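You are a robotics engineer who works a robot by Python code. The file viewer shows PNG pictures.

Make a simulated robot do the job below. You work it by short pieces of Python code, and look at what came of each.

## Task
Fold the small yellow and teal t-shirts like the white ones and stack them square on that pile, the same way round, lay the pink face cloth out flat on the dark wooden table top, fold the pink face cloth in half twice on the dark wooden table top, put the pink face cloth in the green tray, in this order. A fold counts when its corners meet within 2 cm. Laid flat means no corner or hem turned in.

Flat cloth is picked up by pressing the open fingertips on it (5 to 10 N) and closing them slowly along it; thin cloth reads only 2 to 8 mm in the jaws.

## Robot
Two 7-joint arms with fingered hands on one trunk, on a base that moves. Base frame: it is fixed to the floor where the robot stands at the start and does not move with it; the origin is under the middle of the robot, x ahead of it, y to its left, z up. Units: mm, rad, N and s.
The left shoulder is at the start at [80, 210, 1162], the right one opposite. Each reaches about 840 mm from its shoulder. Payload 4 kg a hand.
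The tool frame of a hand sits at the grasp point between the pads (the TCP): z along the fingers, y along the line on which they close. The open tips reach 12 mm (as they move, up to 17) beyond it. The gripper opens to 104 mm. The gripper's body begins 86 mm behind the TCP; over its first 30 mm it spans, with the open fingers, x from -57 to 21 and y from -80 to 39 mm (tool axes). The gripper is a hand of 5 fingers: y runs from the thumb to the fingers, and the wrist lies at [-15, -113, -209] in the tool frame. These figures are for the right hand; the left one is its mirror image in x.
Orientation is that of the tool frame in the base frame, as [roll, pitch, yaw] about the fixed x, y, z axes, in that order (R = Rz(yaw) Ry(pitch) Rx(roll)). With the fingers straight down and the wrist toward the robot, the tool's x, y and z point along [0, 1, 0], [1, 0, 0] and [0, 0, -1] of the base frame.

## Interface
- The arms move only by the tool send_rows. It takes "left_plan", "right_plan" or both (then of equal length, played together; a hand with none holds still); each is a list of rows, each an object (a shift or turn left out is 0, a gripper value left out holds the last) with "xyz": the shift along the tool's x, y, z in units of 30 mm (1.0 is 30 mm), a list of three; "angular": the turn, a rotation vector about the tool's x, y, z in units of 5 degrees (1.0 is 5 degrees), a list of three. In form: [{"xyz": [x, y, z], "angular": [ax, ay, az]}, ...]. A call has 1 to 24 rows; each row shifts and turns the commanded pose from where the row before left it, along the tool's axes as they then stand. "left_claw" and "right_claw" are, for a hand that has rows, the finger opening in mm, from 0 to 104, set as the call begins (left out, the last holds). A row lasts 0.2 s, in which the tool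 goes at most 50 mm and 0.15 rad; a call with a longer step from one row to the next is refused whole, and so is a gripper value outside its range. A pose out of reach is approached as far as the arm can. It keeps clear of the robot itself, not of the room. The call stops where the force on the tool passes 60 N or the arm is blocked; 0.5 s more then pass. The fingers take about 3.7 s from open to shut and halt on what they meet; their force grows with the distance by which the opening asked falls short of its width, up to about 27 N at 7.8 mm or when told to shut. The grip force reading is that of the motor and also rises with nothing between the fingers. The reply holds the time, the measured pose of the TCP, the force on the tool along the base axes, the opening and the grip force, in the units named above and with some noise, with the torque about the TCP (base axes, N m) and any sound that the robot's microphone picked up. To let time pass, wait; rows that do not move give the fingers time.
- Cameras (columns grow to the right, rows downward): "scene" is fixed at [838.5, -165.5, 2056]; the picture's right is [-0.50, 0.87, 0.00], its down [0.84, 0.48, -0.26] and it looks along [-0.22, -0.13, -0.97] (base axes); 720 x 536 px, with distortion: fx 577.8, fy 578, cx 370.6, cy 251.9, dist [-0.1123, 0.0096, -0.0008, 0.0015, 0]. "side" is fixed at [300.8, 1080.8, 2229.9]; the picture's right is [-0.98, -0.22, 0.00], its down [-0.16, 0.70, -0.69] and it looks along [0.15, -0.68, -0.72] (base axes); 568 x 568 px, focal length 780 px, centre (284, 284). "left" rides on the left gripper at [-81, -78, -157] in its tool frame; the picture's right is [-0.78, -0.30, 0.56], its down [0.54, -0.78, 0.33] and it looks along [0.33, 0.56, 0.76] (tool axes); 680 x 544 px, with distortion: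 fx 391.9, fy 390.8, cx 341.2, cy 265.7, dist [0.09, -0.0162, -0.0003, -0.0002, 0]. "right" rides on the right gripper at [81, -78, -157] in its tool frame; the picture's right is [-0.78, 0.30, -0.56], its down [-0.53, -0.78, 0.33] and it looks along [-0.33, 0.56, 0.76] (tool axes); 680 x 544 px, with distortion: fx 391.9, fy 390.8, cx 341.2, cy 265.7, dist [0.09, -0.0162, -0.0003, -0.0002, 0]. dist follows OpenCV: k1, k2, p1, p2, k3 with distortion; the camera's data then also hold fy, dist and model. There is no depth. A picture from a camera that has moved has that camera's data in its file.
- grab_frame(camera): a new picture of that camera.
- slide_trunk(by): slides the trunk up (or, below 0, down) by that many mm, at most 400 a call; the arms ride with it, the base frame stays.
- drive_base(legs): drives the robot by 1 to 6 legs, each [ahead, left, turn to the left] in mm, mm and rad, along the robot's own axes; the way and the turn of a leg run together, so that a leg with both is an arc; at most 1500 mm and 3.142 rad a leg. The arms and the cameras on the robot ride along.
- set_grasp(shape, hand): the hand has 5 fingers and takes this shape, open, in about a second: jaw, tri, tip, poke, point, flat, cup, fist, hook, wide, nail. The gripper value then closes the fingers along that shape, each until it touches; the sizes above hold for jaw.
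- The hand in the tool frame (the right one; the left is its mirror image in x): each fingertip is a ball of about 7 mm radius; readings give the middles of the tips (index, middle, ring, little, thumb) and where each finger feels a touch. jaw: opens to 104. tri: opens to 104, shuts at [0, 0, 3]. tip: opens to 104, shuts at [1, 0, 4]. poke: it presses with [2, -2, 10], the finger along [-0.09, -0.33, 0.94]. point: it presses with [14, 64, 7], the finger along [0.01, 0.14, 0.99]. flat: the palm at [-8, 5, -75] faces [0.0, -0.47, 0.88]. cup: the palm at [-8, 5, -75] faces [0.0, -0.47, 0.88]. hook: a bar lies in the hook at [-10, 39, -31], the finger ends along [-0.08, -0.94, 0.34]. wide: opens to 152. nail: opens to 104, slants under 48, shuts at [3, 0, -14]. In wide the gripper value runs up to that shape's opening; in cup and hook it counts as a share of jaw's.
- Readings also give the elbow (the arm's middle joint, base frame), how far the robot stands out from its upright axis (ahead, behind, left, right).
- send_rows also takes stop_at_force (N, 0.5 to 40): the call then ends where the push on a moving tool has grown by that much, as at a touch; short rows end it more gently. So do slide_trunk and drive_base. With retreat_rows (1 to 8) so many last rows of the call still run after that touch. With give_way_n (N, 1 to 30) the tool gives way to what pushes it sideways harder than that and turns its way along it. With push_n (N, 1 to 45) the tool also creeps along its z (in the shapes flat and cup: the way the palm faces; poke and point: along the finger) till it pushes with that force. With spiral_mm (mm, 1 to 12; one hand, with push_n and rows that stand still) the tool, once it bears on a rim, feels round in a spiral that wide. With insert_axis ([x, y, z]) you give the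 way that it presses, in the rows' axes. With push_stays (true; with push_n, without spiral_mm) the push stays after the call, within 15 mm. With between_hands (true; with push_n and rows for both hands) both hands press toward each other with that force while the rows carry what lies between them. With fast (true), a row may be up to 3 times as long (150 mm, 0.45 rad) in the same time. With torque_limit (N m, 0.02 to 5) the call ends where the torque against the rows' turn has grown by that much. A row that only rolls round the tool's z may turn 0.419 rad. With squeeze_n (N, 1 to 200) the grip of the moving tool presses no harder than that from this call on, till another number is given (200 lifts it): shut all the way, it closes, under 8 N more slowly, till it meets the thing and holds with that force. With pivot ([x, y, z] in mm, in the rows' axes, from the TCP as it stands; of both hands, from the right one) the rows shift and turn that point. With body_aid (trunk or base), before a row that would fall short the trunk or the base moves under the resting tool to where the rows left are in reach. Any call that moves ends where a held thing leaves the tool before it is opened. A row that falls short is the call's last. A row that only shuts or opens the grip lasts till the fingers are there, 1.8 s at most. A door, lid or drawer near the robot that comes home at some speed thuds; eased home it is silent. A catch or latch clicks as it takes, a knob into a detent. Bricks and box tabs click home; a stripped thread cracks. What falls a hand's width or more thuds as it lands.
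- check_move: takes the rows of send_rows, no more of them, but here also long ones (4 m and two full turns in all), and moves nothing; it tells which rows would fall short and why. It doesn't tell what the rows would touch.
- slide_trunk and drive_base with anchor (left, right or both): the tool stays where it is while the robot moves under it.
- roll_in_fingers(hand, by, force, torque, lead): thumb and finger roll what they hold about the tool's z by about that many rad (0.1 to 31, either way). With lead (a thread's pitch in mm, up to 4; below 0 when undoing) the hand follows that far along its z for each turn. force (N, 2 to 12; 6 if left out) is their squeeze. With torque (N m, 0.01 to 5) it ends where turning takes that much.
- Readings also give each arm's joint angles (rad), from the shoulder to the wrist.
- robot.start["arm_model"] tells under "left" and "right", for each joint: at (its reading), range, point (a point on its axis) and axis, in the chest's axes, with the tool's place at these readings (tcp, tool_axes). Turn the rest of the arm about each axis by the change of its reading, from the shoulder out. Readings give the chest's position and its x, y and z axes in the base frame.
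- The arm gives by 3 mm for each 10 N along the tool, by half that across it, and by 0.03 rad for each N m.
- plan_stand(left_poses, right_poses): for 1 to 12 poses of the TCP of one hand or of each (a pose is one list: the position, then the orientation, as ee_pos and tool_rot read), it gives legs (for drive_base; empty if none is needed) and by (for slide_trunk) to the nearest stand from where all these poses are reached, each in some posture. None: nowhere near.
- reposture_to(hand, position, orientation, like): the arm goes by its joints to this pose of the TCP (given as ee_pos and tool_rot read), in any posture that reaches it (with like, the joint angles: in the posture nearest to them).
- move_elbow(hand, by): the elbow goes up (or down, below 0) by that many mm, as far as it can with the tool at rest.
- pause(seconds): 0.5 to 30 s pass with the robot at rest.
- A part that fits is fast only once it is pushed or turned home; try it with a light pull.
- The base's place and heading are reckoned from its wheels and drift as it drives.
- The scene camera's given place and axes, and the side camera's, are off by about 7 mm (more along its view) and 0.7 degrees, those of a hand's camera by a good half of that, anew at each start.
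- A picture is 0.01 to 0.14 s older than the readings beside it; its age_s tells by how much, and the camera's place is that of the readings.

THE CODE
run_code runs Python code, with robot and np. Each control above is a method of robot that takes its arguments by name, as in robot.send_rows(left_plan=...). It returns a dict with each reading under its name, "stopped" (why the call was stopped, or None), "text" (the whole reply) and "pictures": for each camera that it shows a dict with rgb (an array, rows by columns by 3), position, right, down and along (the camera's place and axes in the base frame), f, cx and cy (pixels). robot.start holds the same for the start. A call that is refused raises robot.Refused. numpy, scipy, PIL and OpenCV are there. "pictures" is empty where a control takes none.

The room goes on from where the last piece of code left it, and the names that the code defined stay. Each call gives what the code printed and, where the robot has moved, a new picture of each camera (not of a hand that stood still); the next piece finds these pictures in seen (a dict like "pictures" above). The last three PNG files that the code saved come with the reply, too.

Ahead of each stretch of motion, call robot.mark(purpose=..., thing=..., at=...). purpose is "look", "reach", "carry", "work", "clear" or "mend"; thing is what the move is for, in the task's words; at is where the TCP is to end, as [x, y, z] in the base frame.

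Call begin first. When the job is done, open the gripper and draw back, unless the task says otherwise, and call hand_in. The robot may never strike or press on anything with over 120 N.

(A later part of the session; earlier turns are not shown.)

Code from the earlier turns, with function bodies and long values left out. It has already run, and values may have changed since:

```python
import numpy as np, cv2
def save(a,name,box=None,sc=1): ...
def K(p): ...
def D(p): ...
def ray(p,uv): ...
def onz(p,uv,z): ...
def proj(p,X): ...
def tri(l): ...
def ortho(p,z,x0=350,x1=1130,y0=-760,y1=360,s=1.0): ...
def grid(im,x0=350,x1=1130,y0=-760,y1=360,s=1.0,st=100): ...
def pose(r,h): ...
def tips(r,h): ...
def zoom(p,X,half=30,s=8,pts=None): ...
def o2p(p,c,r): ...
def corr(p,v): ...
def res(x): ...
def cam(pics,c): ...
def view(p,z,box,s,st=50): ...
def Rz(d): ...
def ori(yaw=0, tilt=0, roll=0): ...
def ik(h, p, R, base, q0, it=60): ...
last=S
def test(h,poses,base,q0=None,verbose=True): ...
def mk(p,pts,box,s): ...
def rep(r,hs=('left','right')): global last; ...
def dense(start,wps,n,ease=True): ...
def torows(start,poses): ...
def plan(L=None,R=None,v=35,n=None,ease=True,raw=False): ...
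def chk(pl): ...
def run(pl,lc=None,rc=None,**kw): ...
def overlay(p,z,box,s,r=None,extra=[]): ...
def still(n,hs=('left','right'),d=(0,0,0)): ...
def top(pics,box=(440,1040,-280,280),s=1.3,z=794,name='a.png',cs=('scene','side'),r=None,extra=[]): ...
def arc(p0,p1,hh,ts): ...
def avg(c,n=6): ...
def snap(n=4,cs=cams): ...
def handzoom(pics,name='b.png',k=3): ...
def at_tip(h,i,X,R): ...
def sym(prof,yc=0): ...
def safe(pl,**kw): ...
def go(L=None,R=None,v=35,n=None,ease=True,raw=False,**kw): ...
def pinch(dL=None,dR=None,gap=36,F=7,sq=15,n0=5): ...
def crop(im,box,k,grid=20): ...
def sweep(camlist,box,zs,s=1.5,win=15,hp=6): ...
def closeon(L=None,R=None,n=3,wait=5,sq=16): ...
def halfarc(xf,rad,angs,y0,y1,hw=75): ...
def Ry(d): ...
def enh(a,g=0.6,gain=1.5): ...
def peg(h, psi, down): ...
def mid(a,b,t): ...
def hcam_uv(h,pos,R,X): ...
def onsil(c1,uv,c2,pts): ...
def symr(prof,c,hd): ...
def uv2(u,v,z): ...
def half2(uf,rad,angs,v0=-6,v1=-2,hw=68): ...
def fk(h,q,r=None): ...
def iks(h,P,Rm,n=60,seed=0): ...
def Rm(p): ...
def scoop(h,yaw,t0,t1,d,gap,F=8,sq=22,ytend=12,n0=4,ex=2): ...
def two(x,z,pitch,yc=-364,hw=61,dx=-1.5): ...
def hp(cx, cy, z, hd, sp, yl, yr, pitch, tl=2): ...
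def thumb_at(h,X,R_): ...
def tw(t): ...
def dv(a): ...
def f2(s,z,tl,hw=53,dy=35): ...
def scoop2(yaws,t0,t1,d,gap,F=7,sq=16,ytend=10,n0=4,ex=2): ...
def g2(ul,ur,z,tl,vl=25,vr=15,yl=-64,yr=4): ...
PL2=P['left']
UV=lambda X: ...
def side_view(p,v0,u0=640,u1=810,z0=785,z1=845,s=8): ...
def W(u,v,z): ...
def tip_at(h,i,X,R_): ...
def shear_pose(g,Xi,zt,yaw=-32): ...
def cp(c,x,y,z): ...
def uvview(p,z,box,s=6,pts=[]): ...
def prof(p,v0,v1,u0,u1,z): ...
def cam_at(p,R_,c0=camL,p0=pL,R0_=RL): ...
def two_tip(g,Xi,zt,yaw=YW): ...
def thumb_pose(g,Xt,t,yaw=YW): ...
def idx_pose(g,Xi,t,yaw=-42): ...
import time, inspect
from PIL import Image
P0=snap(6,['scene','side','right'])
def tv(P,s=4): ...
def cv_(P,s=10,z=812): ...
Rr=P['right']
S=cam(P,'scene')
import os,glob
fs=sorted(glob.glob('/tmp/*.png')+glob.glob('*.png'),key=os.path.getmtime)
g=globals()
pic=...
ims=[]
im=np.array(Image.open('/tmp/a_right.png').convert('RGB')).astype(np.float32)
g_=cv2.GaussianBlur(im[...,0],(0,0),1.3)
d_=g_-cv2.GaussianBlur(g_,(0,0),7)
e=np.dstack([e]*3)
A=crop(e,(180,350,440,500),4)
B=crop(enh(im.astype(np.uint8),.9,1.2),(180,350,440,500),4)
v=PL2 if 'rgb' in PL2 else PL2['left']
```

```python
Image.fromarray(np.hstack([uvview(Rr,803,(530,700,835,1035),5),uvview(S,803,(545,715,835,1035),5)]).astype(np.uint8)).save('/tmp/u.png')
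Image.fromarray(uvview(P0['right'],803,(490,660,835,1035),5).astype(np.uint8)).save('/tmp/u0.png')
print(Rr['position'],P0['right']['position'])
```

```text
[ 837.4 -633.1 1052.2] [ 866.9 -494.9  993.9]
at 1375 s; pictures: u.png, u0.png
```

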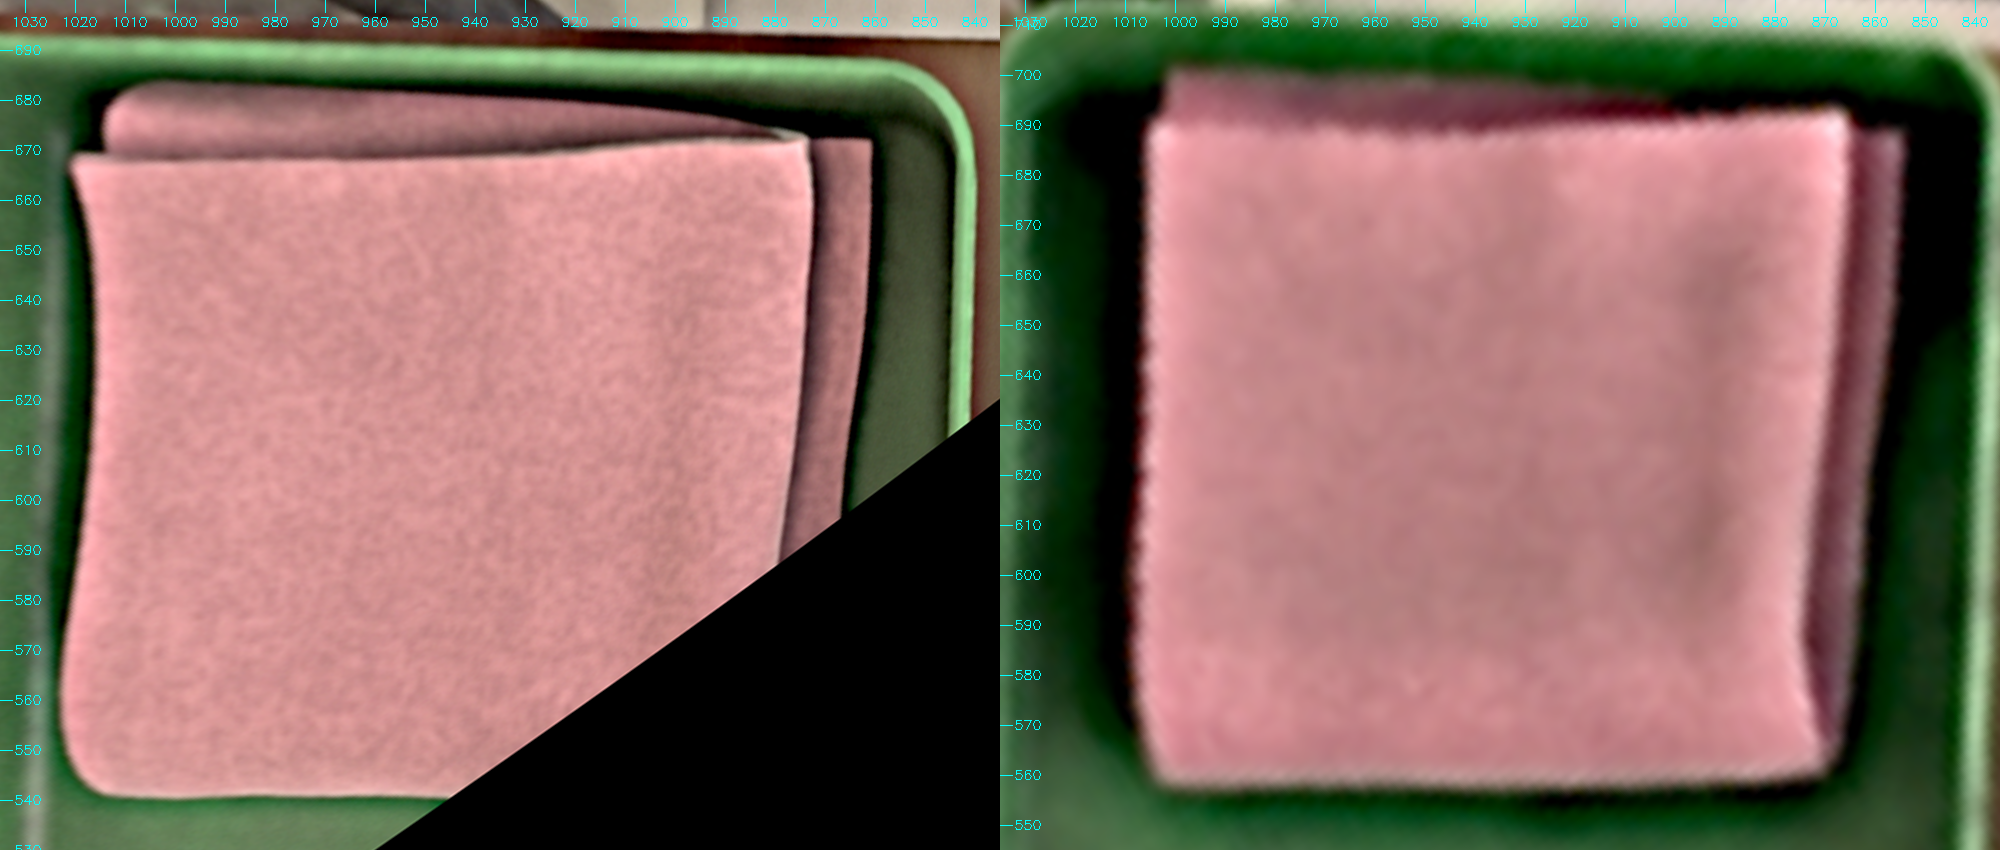

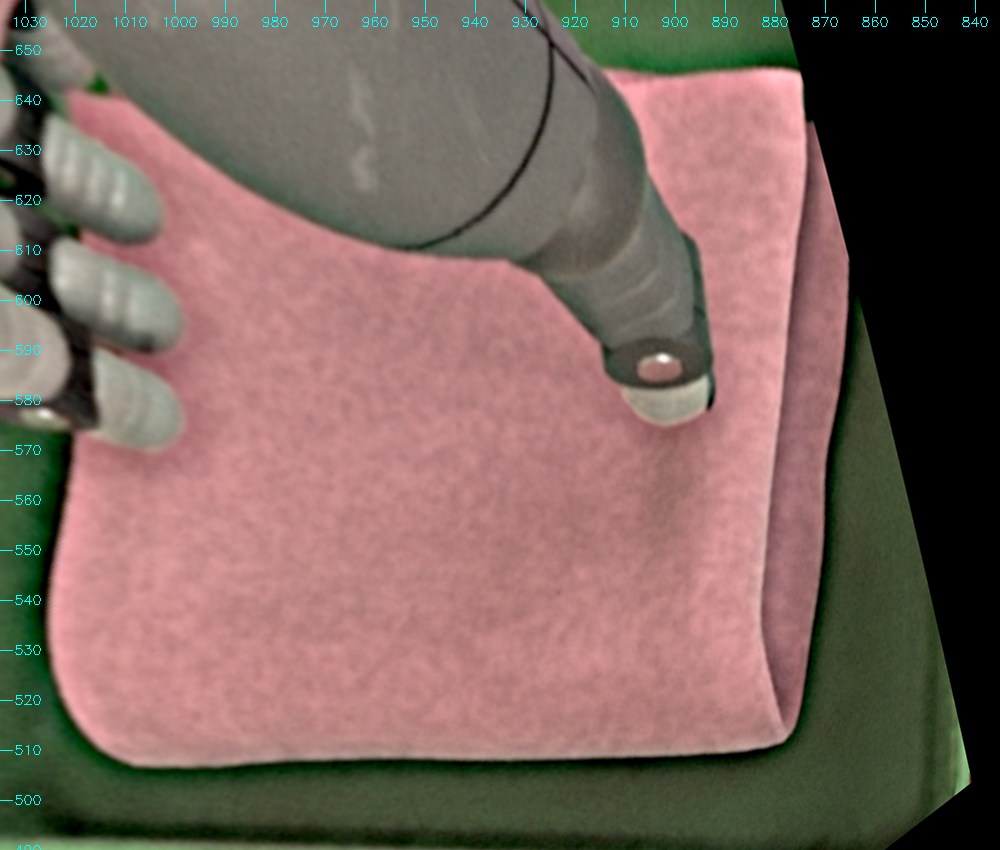

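```python
robot.mark(purpose='mend',thing='pink face cloth: square its halves against the tray wall',at=[930,-598,823.5])
r=go(R=[((935,-630,885),ori(0,0)),((948,-598,858),ori(0,0)),((948,-598,834),ori(0,0))],v=22,rc=72,squeeze_n=1.5)
r=go(R=[((948,-598,823.3),ori(0,0))],v=4)
print(tips(last,'right').round(1))
r=go(R=[((930,-598,823.3),ori(0,0))],v=3)
print(tips(last,'right').round(1))
P=snap(8,['scene','right'])
def tv2(P,s=4,z=803):
    return np.hstack([uvview(P['right'],z,(525,700,825,1035),s),uvview(cam(P,'scene'),z,(540,715,825,1035),s)]).astype(np.uint8)
Image.fromarray(tv2(P)).save('/tmp/t.png')
```

```text
t 1377.1 stopped None base [323.7, -357.4, -0.003] chest 1273.3
  r [947.3, -597.0, 834.8] [-180.   -0.   90.] F [0.4, -0.1, -0.2] gap 72.3 gf 0.1 el [535.0, -651.0, 1016.0]
  >> right joints allow a turn about the tool's z of: [1.745, -1.222]
t 1378.1 stopped None base [323.7, -357.4, -0.003] chest 1272.8
  r [947.9, -598.1, 823.3] [180.   0.  90.] F [0.1, 0.7, 1.2] gap 72.3 gf 0.0 el [535.0, -653.0, 1016.0]
  >> right joints allow a turn about the tool's z of: [1.571, -1.222]
[[ 990.9 -592.1  819.5]
 [ 991.3 -609.4  819.8]
 [ 992.2 -626.   823.9]
 [ 992.3 -639.6  837. ]
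 [ 903.6 -598.5  819.6]]
t 1380.3 stopped None base [323.7, -357.4, -0.003] chest 1272.7
  r [929.6, -598.7, 823.6] [180.   0.  90.] F [1.7, 0.7, 0.5] gap 72.3 gf 0.1 el [516.0, -650.0, 1007.0]
  >> right joints allow a turn about the tool's z of: [1.745, -1.396]
[[ 972.6 -592.7  819.8]
 [ 973.  -610.   820.1]
 [ 973.9 -626.6  824.2]
 [ 974.  -640.2  837.3]
 [ 885.3 -599.1  819.9]]
at 1380 s; pictures: scene, right, side, t.png
```

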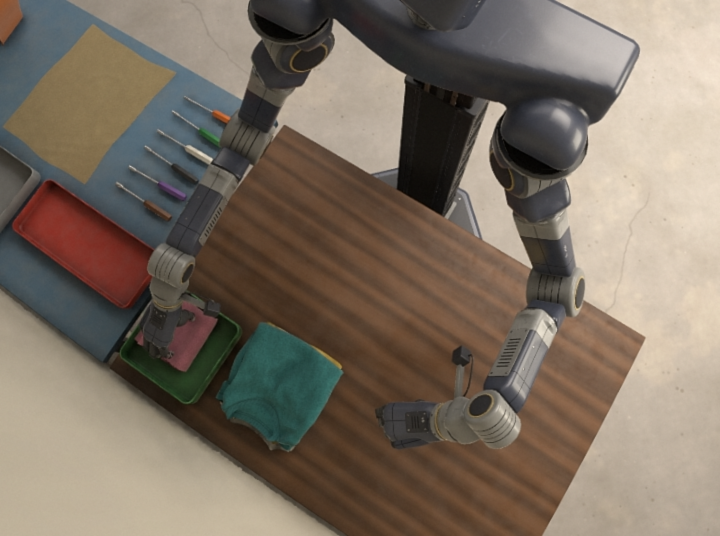

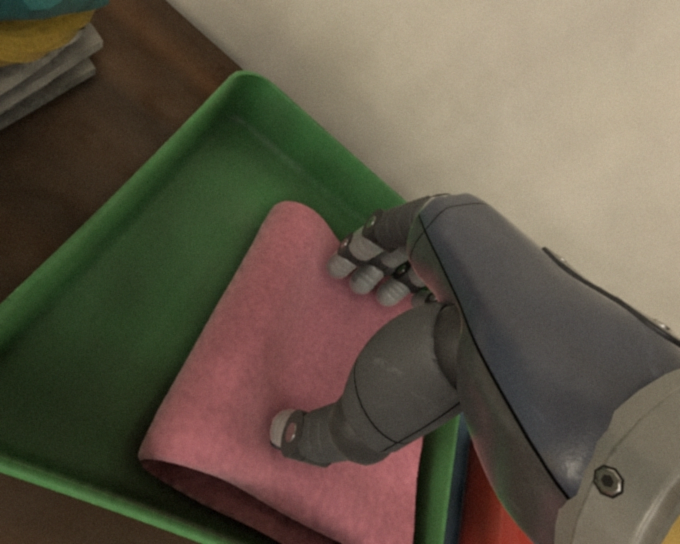

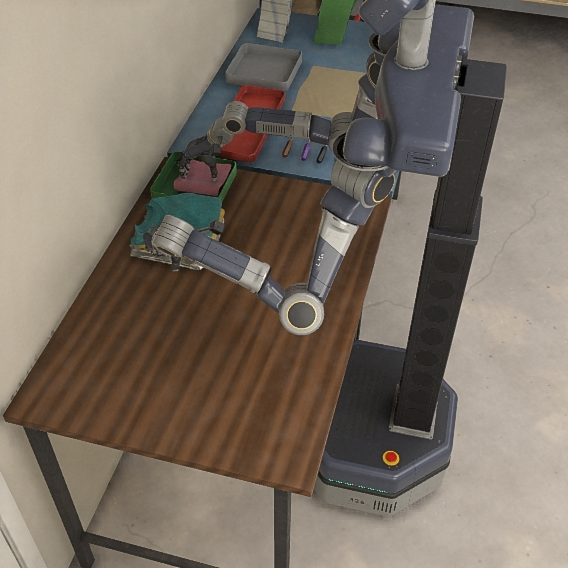

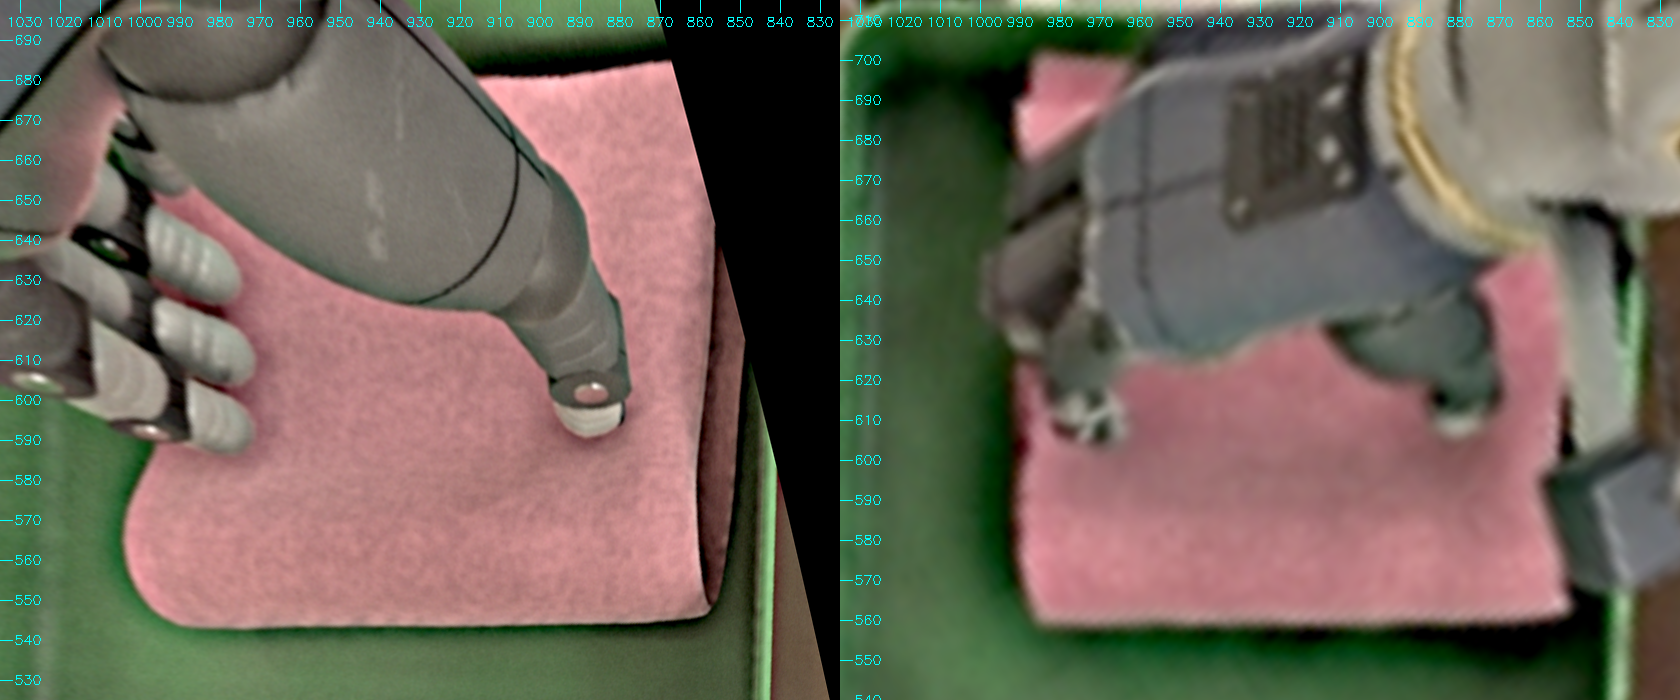

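```python
r=go(R=[((920,-598.5,823.5),ori(0,0))],v=2)
print(tips(last,'right').round(1))
P=snap(8,['scene','right'])
Image.fromarray(tv2(P)).save('/tmp/t.png')
```

```text
t 1381.9 stopped None base [323.7, -357.4, -0.003] chest 1272.7
  r [920.6, -598.6, 823.1] [180.  -0.  90.] F [3.4, 0.0, 0.6] gap 72.3 gf 0.1 el [507.0, -648.0, 1002.0]
  >> right joints allow a turn about the tool's z of: [1.92, -1.571]
[[ 963.6 -592.6  819.4]
 [ 964.  -609.9  819.6]
 [ 964.9 -626.5  823.5]
 [ 965.  -640.3  836.4]
 [ 876.3 -599.   819.3]]
at 1382 s; pictures: scene, right, side, t.png
```

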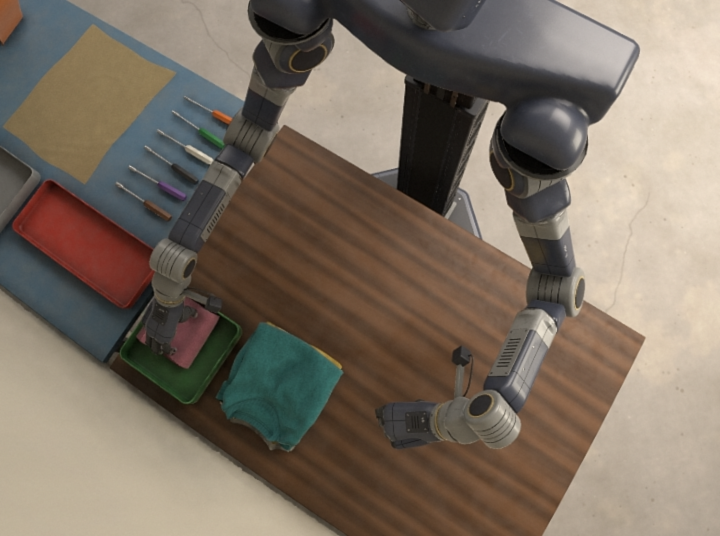

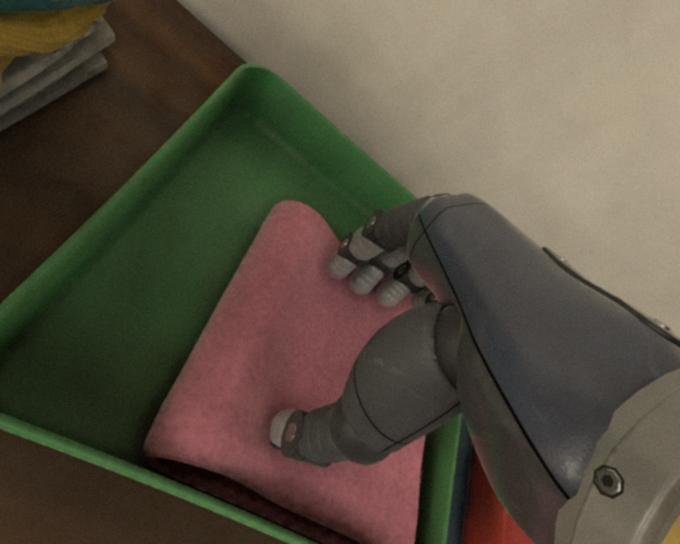

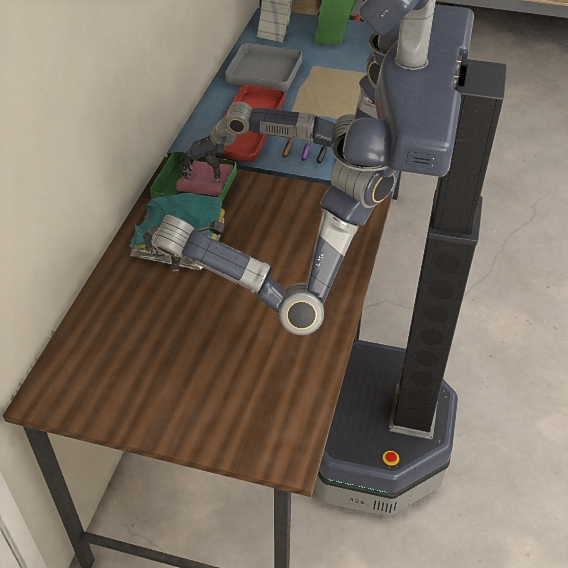

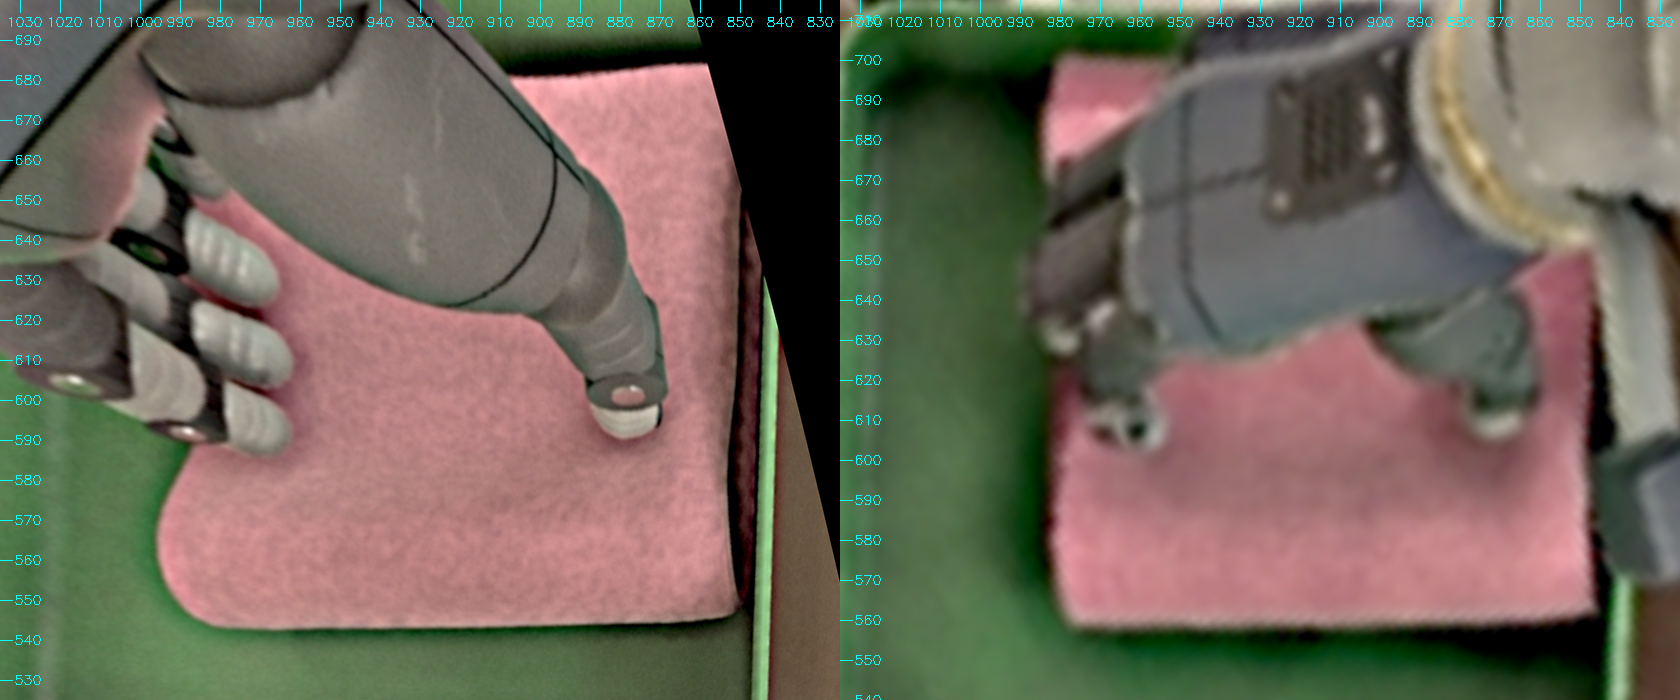

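```python
robot.mark(purpose='clear',thing='pink face cloth',at=[895,-725,900])
r=go(R=[((921,-598.5,838),ori(0,0)),((920,-602,868),ori(0,0)),((908,-660,895),ori(0,0)),((895,-725,900),ori(0,0))],v=20)
P=snap(16,['scene','side','right'])
Rr=P['right']; S=cam(P,'scene'); Sd=cam(P,'side')
Image.fromarray(np.hstack([uvview(Rr,810,(530,700,825,1015),5),uvview(S,810,(545,715,825,1015),5)]).astype(np.uint8)).save('/tmp/u.png')
Image.fromarray(crop(enh(P['right']['rgb'],.6,1.4),(100,170,320,440),4)).save('/tmp/c2.png')
```

```text
t 1385.7 stopped None base [323.7, -357.4, -0.003] chest 1273.3
  r [894.9, -724.9, 899.1] [-180.    0.   90.] F [0.5, 0.7, -0.5] gap 72.3 gf 0.0 el [499.0, -687.0, 1015.0]
  >> right joints allow a turn about the tool's z of: [2.443, -1.571]
at 1386 s; pictures: scene, right, side, u.png, c2.png
```

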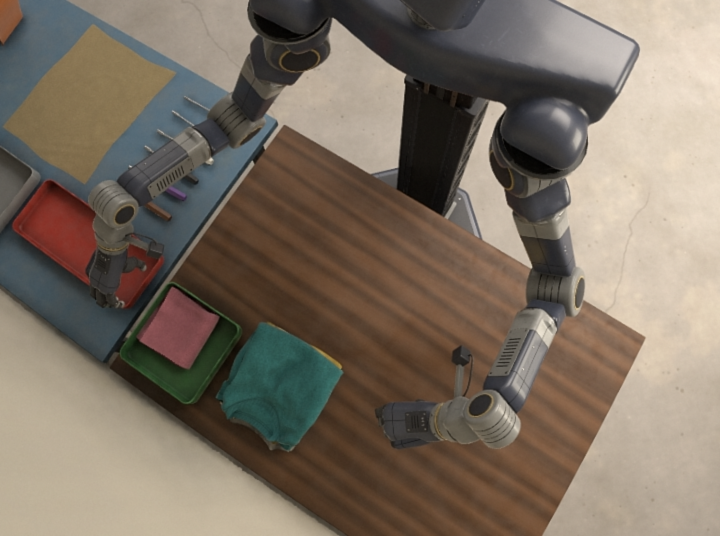

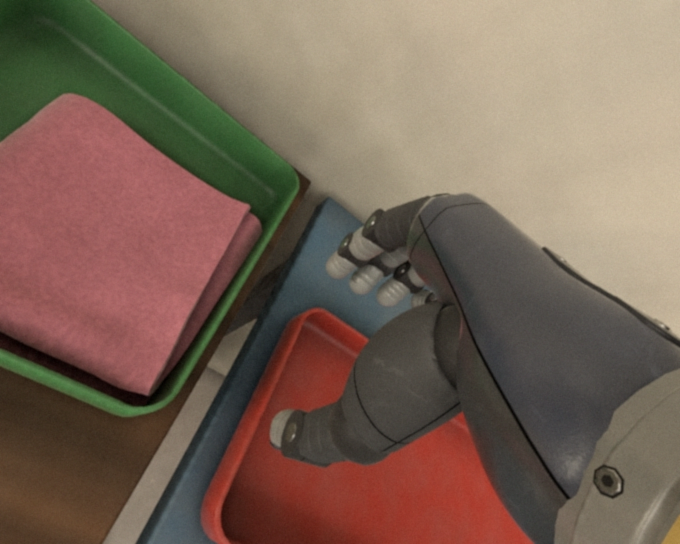

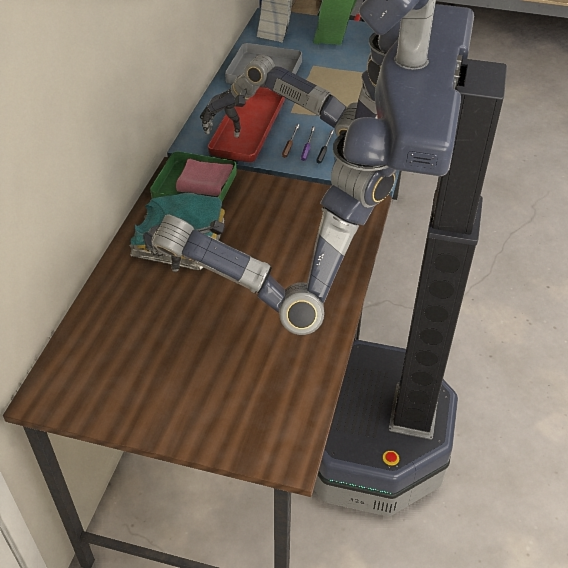

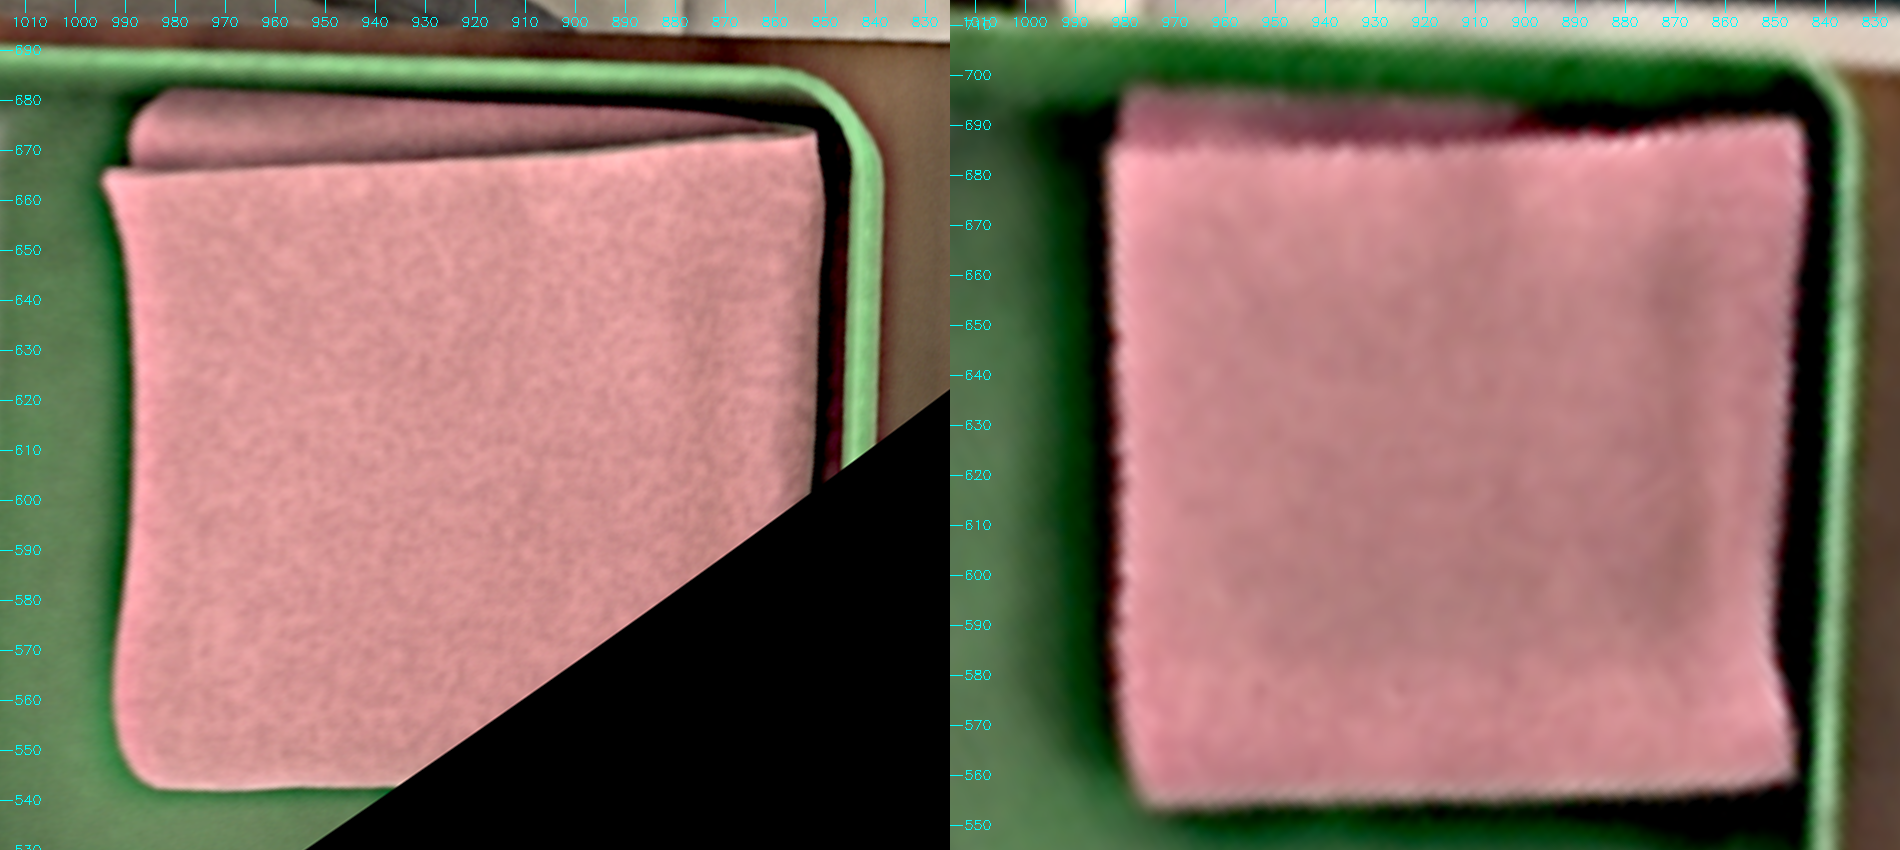

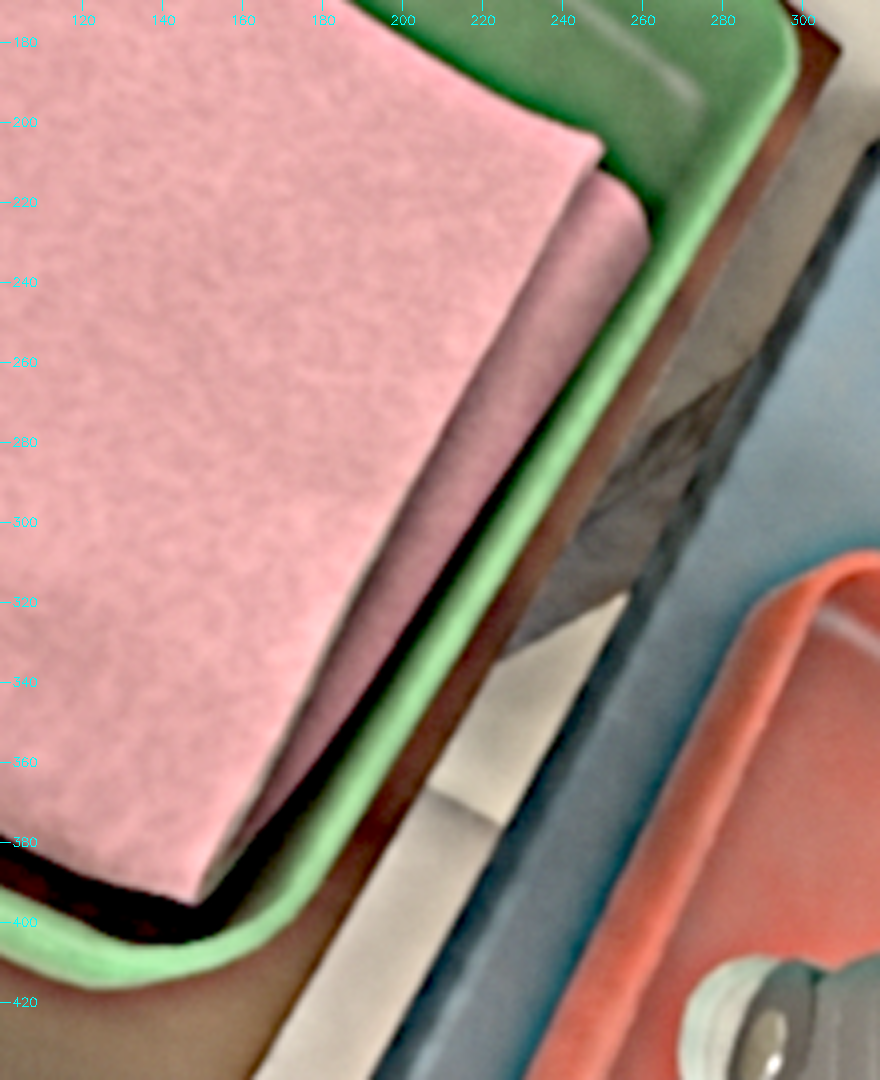

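```python
def meas(P):
    Rr=P['right']; out=[]
    for v0,v1 in ((972,980),(955,963)):
        us,pr=prof(Rr,v0,v1,650,692,810); R_=pr[0]; d=np.gradient(R_)
        i=np.argmin(np.where((us>658)&(us<673),d,0)); j=np.argmin(np.where((us>675)&(us<688),np.gradient(pr[0]-pr[1]),0))
        out.append((us[i],us[j]))
    return out
print(meas(P))
r=robot.pause(seconds=15); rep(r,['right'])
P2_=snap(16,['scene','side','right'])
print(meas(P2_))
Rr=P2_['right']
for n_,uv in (('t4',(250.5,206.5)),('t3',(262,231))):
    print(n_,[onz(Rr,uv,z).round(1).tolist() for z in (820,815,810,805,800)])
def cv2_(P,s=12,z=810):
    return np.hstack([uvview(P['right'],z,(645,695,955,1005),s),uvview(cam(P,'scene'),z,(662,712,955,1005),s),uvview(cam(P,'side'),z,(662,712,955,1005),s)]).astype(np.uint8)
Image.fromarray(np.vstack([cv2_(P),cv2_(P2_)])).save('/tmp/u.png')
```

```text
[(np.float64(665.5), np.float64(682.5)), (np.float64(666.5), np.float64(682.0))]
t 1400.7 stopped None base [323.7, -357.4, -0.003] chest 1273.3
  r [894.9, -725.0, 899.2] [-180.    0.   90.] F [0.6, 1.2, -0.2] gap 72.3 gf 0.0 el [499.0, -687.0, 1015.0]
  >> left_mean force: [0.07, 0.4, -0.81] | right_mean force: [0.51, 0.36, -0.61]
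[(np.float64(665.5), np.float64(682.5)), (np.float64(666.5), np.float64(681.5))]
t4 [[986.6, -665.3, 820.0], [990.2, -665.8, 815.0], [993.7, -666.3, 810.0], [997.3, -666.7, 805.0], [1000.9, -667.2, 800.0]]
t3 [[974.7, -680.7, 820.0], [978.0, -681.5, 815.0], [981.3, -682.3, 810.0], [984.6, -683.1, 805.0], [988.0, -683.9, 800.0]]
at 1401 s; pictures: scene, side, u.png
```

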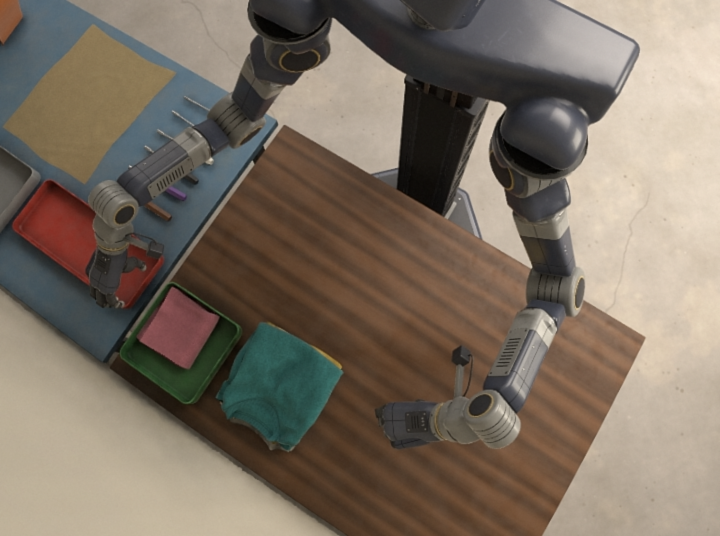

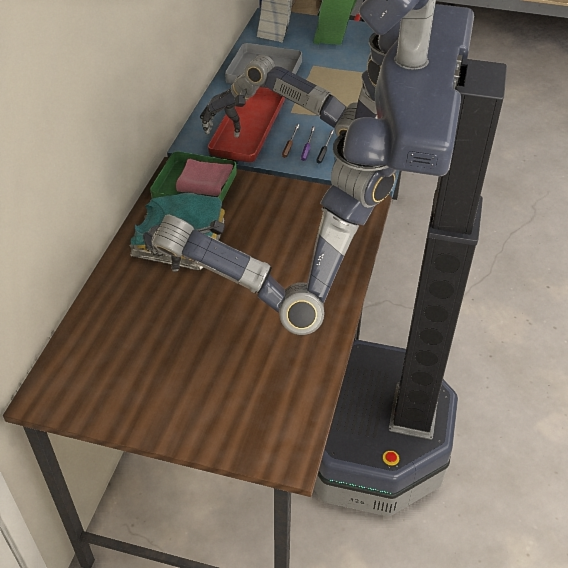

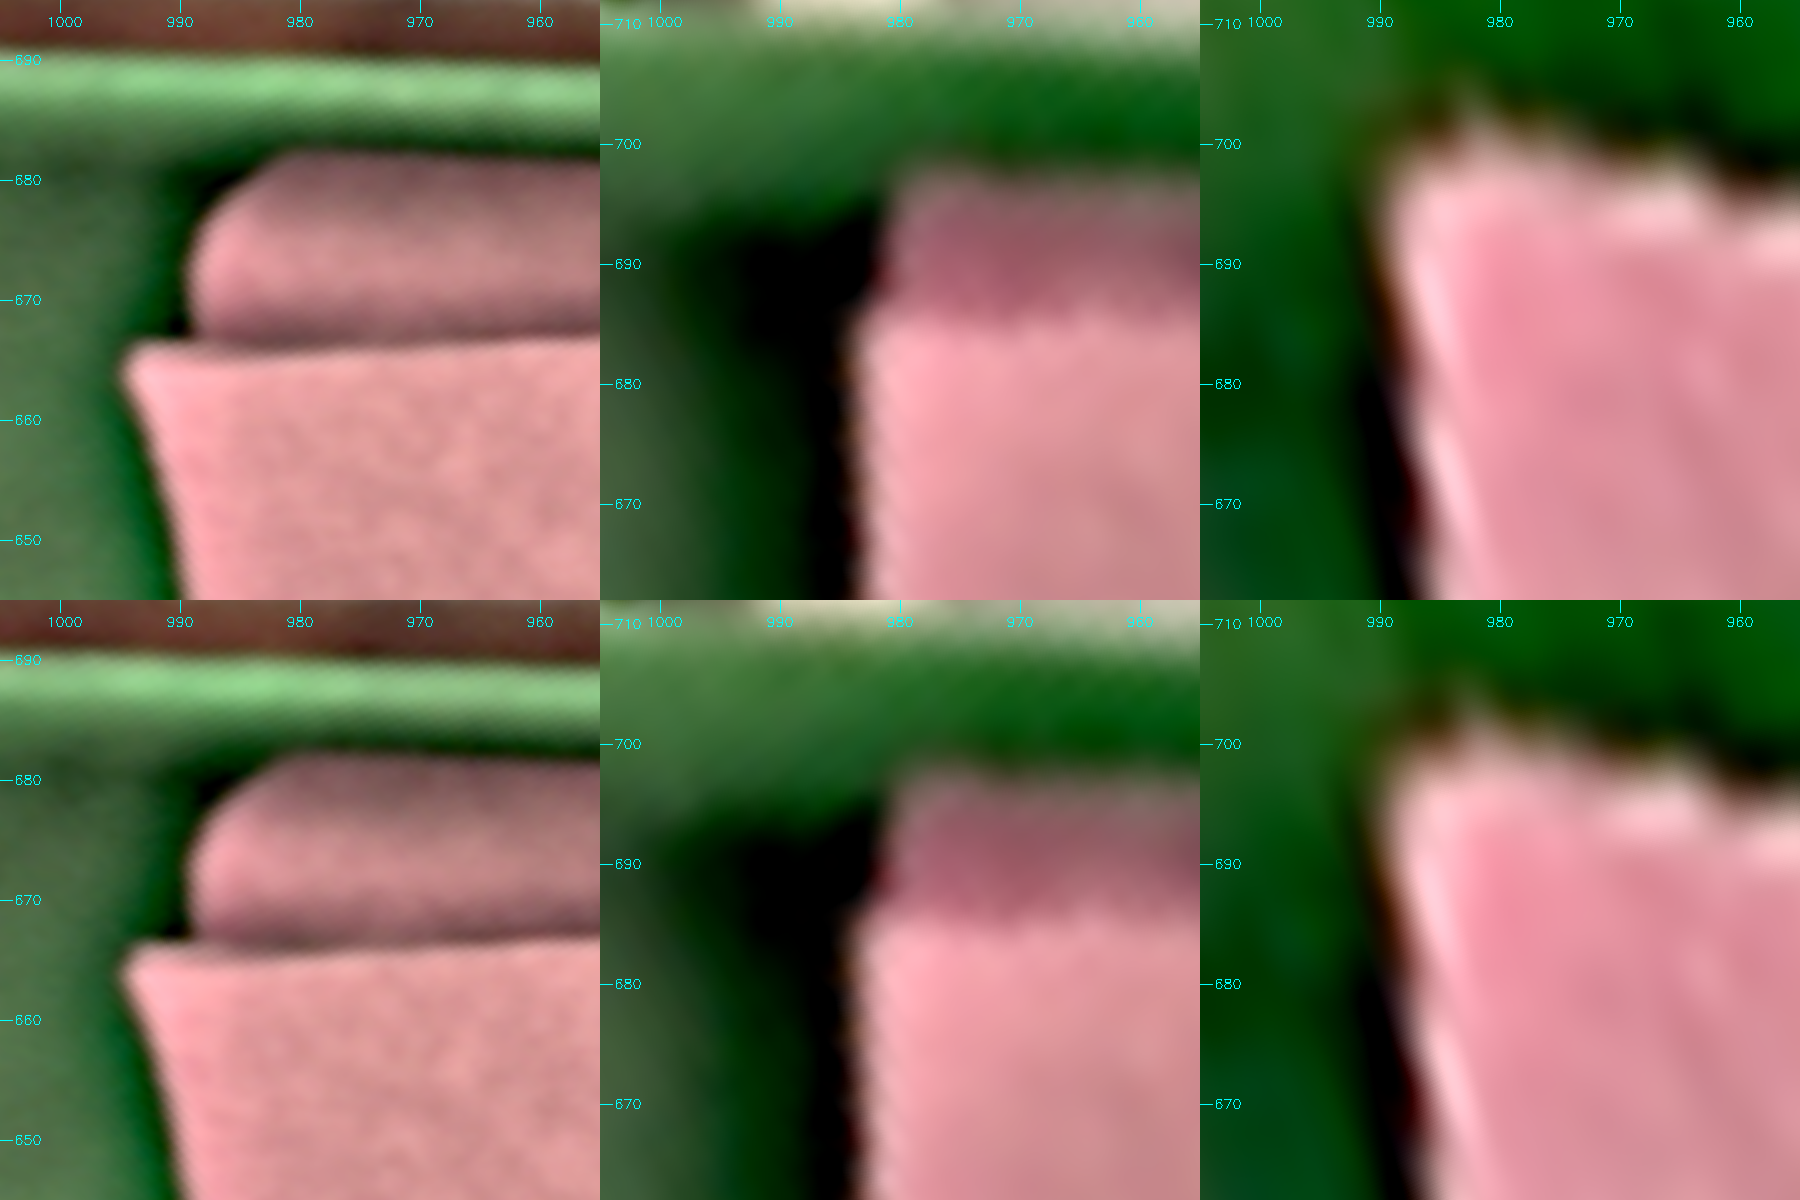

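```python
robot.mark(purpose='clear',thing='both hands, clear of the tray and the pile',at=[740,-680,1010])
pl_,Rl=pose(last,'left')
r=go(L=[((745,-85,1020),Rl)],R=[((740,-680,1010),ori(0,8))],v=30,lc=104,rc=104)
P=snap(8,['scene','side'])
s0=robot.start['pictures']['scene']['rgb']; s1=P['scene']['rgb'].astype(np.uint8)
Image.fromarray(np.hstack([s0,s1])).resize((1920,715),Image.LANCZOS).save('/tmp/fin.png')
A=crop(enh(s0,.8,1.15),(100,270,370,470),4); B=crop(enh(s1,.8,1.15),(100,270,370,470),4)
Image.fromarray(np.vstack([A,B])).save('/tmp/fin2.png')
Image.fromarray(crop(enh(P['side']['rgb'].astype(np.uint8),.8,1.15),(115,140,255,285),7)).save('/tmp/fin3.png')
```

```text
t 1403.1 stopped None base [323.7, -357.4, -0.003] chest 1273.3
  l [745.2, -84.4, 1019.6] [174.   0.  35.] F [1.0, -0.3, -1.3] gap 100.8 gf 0.1 el [447.0, 20.0, 1025.0]
  r [740.0, -679.5, 1010.2] [172.  -0.  90.] F [1.8, 0.2, -2.2] gap 98.1 gf 0.0 el [416.0, -611.0, 976.0]
  >> left joints allow a turn about the tool's z of: [2.793, -1.745] | right joints allow a turn about the tool's z of: [1.222, -3.665]
at 1403 s; pictures: scene, right, left, side, fin.png, fin2.png, fin3.png
```

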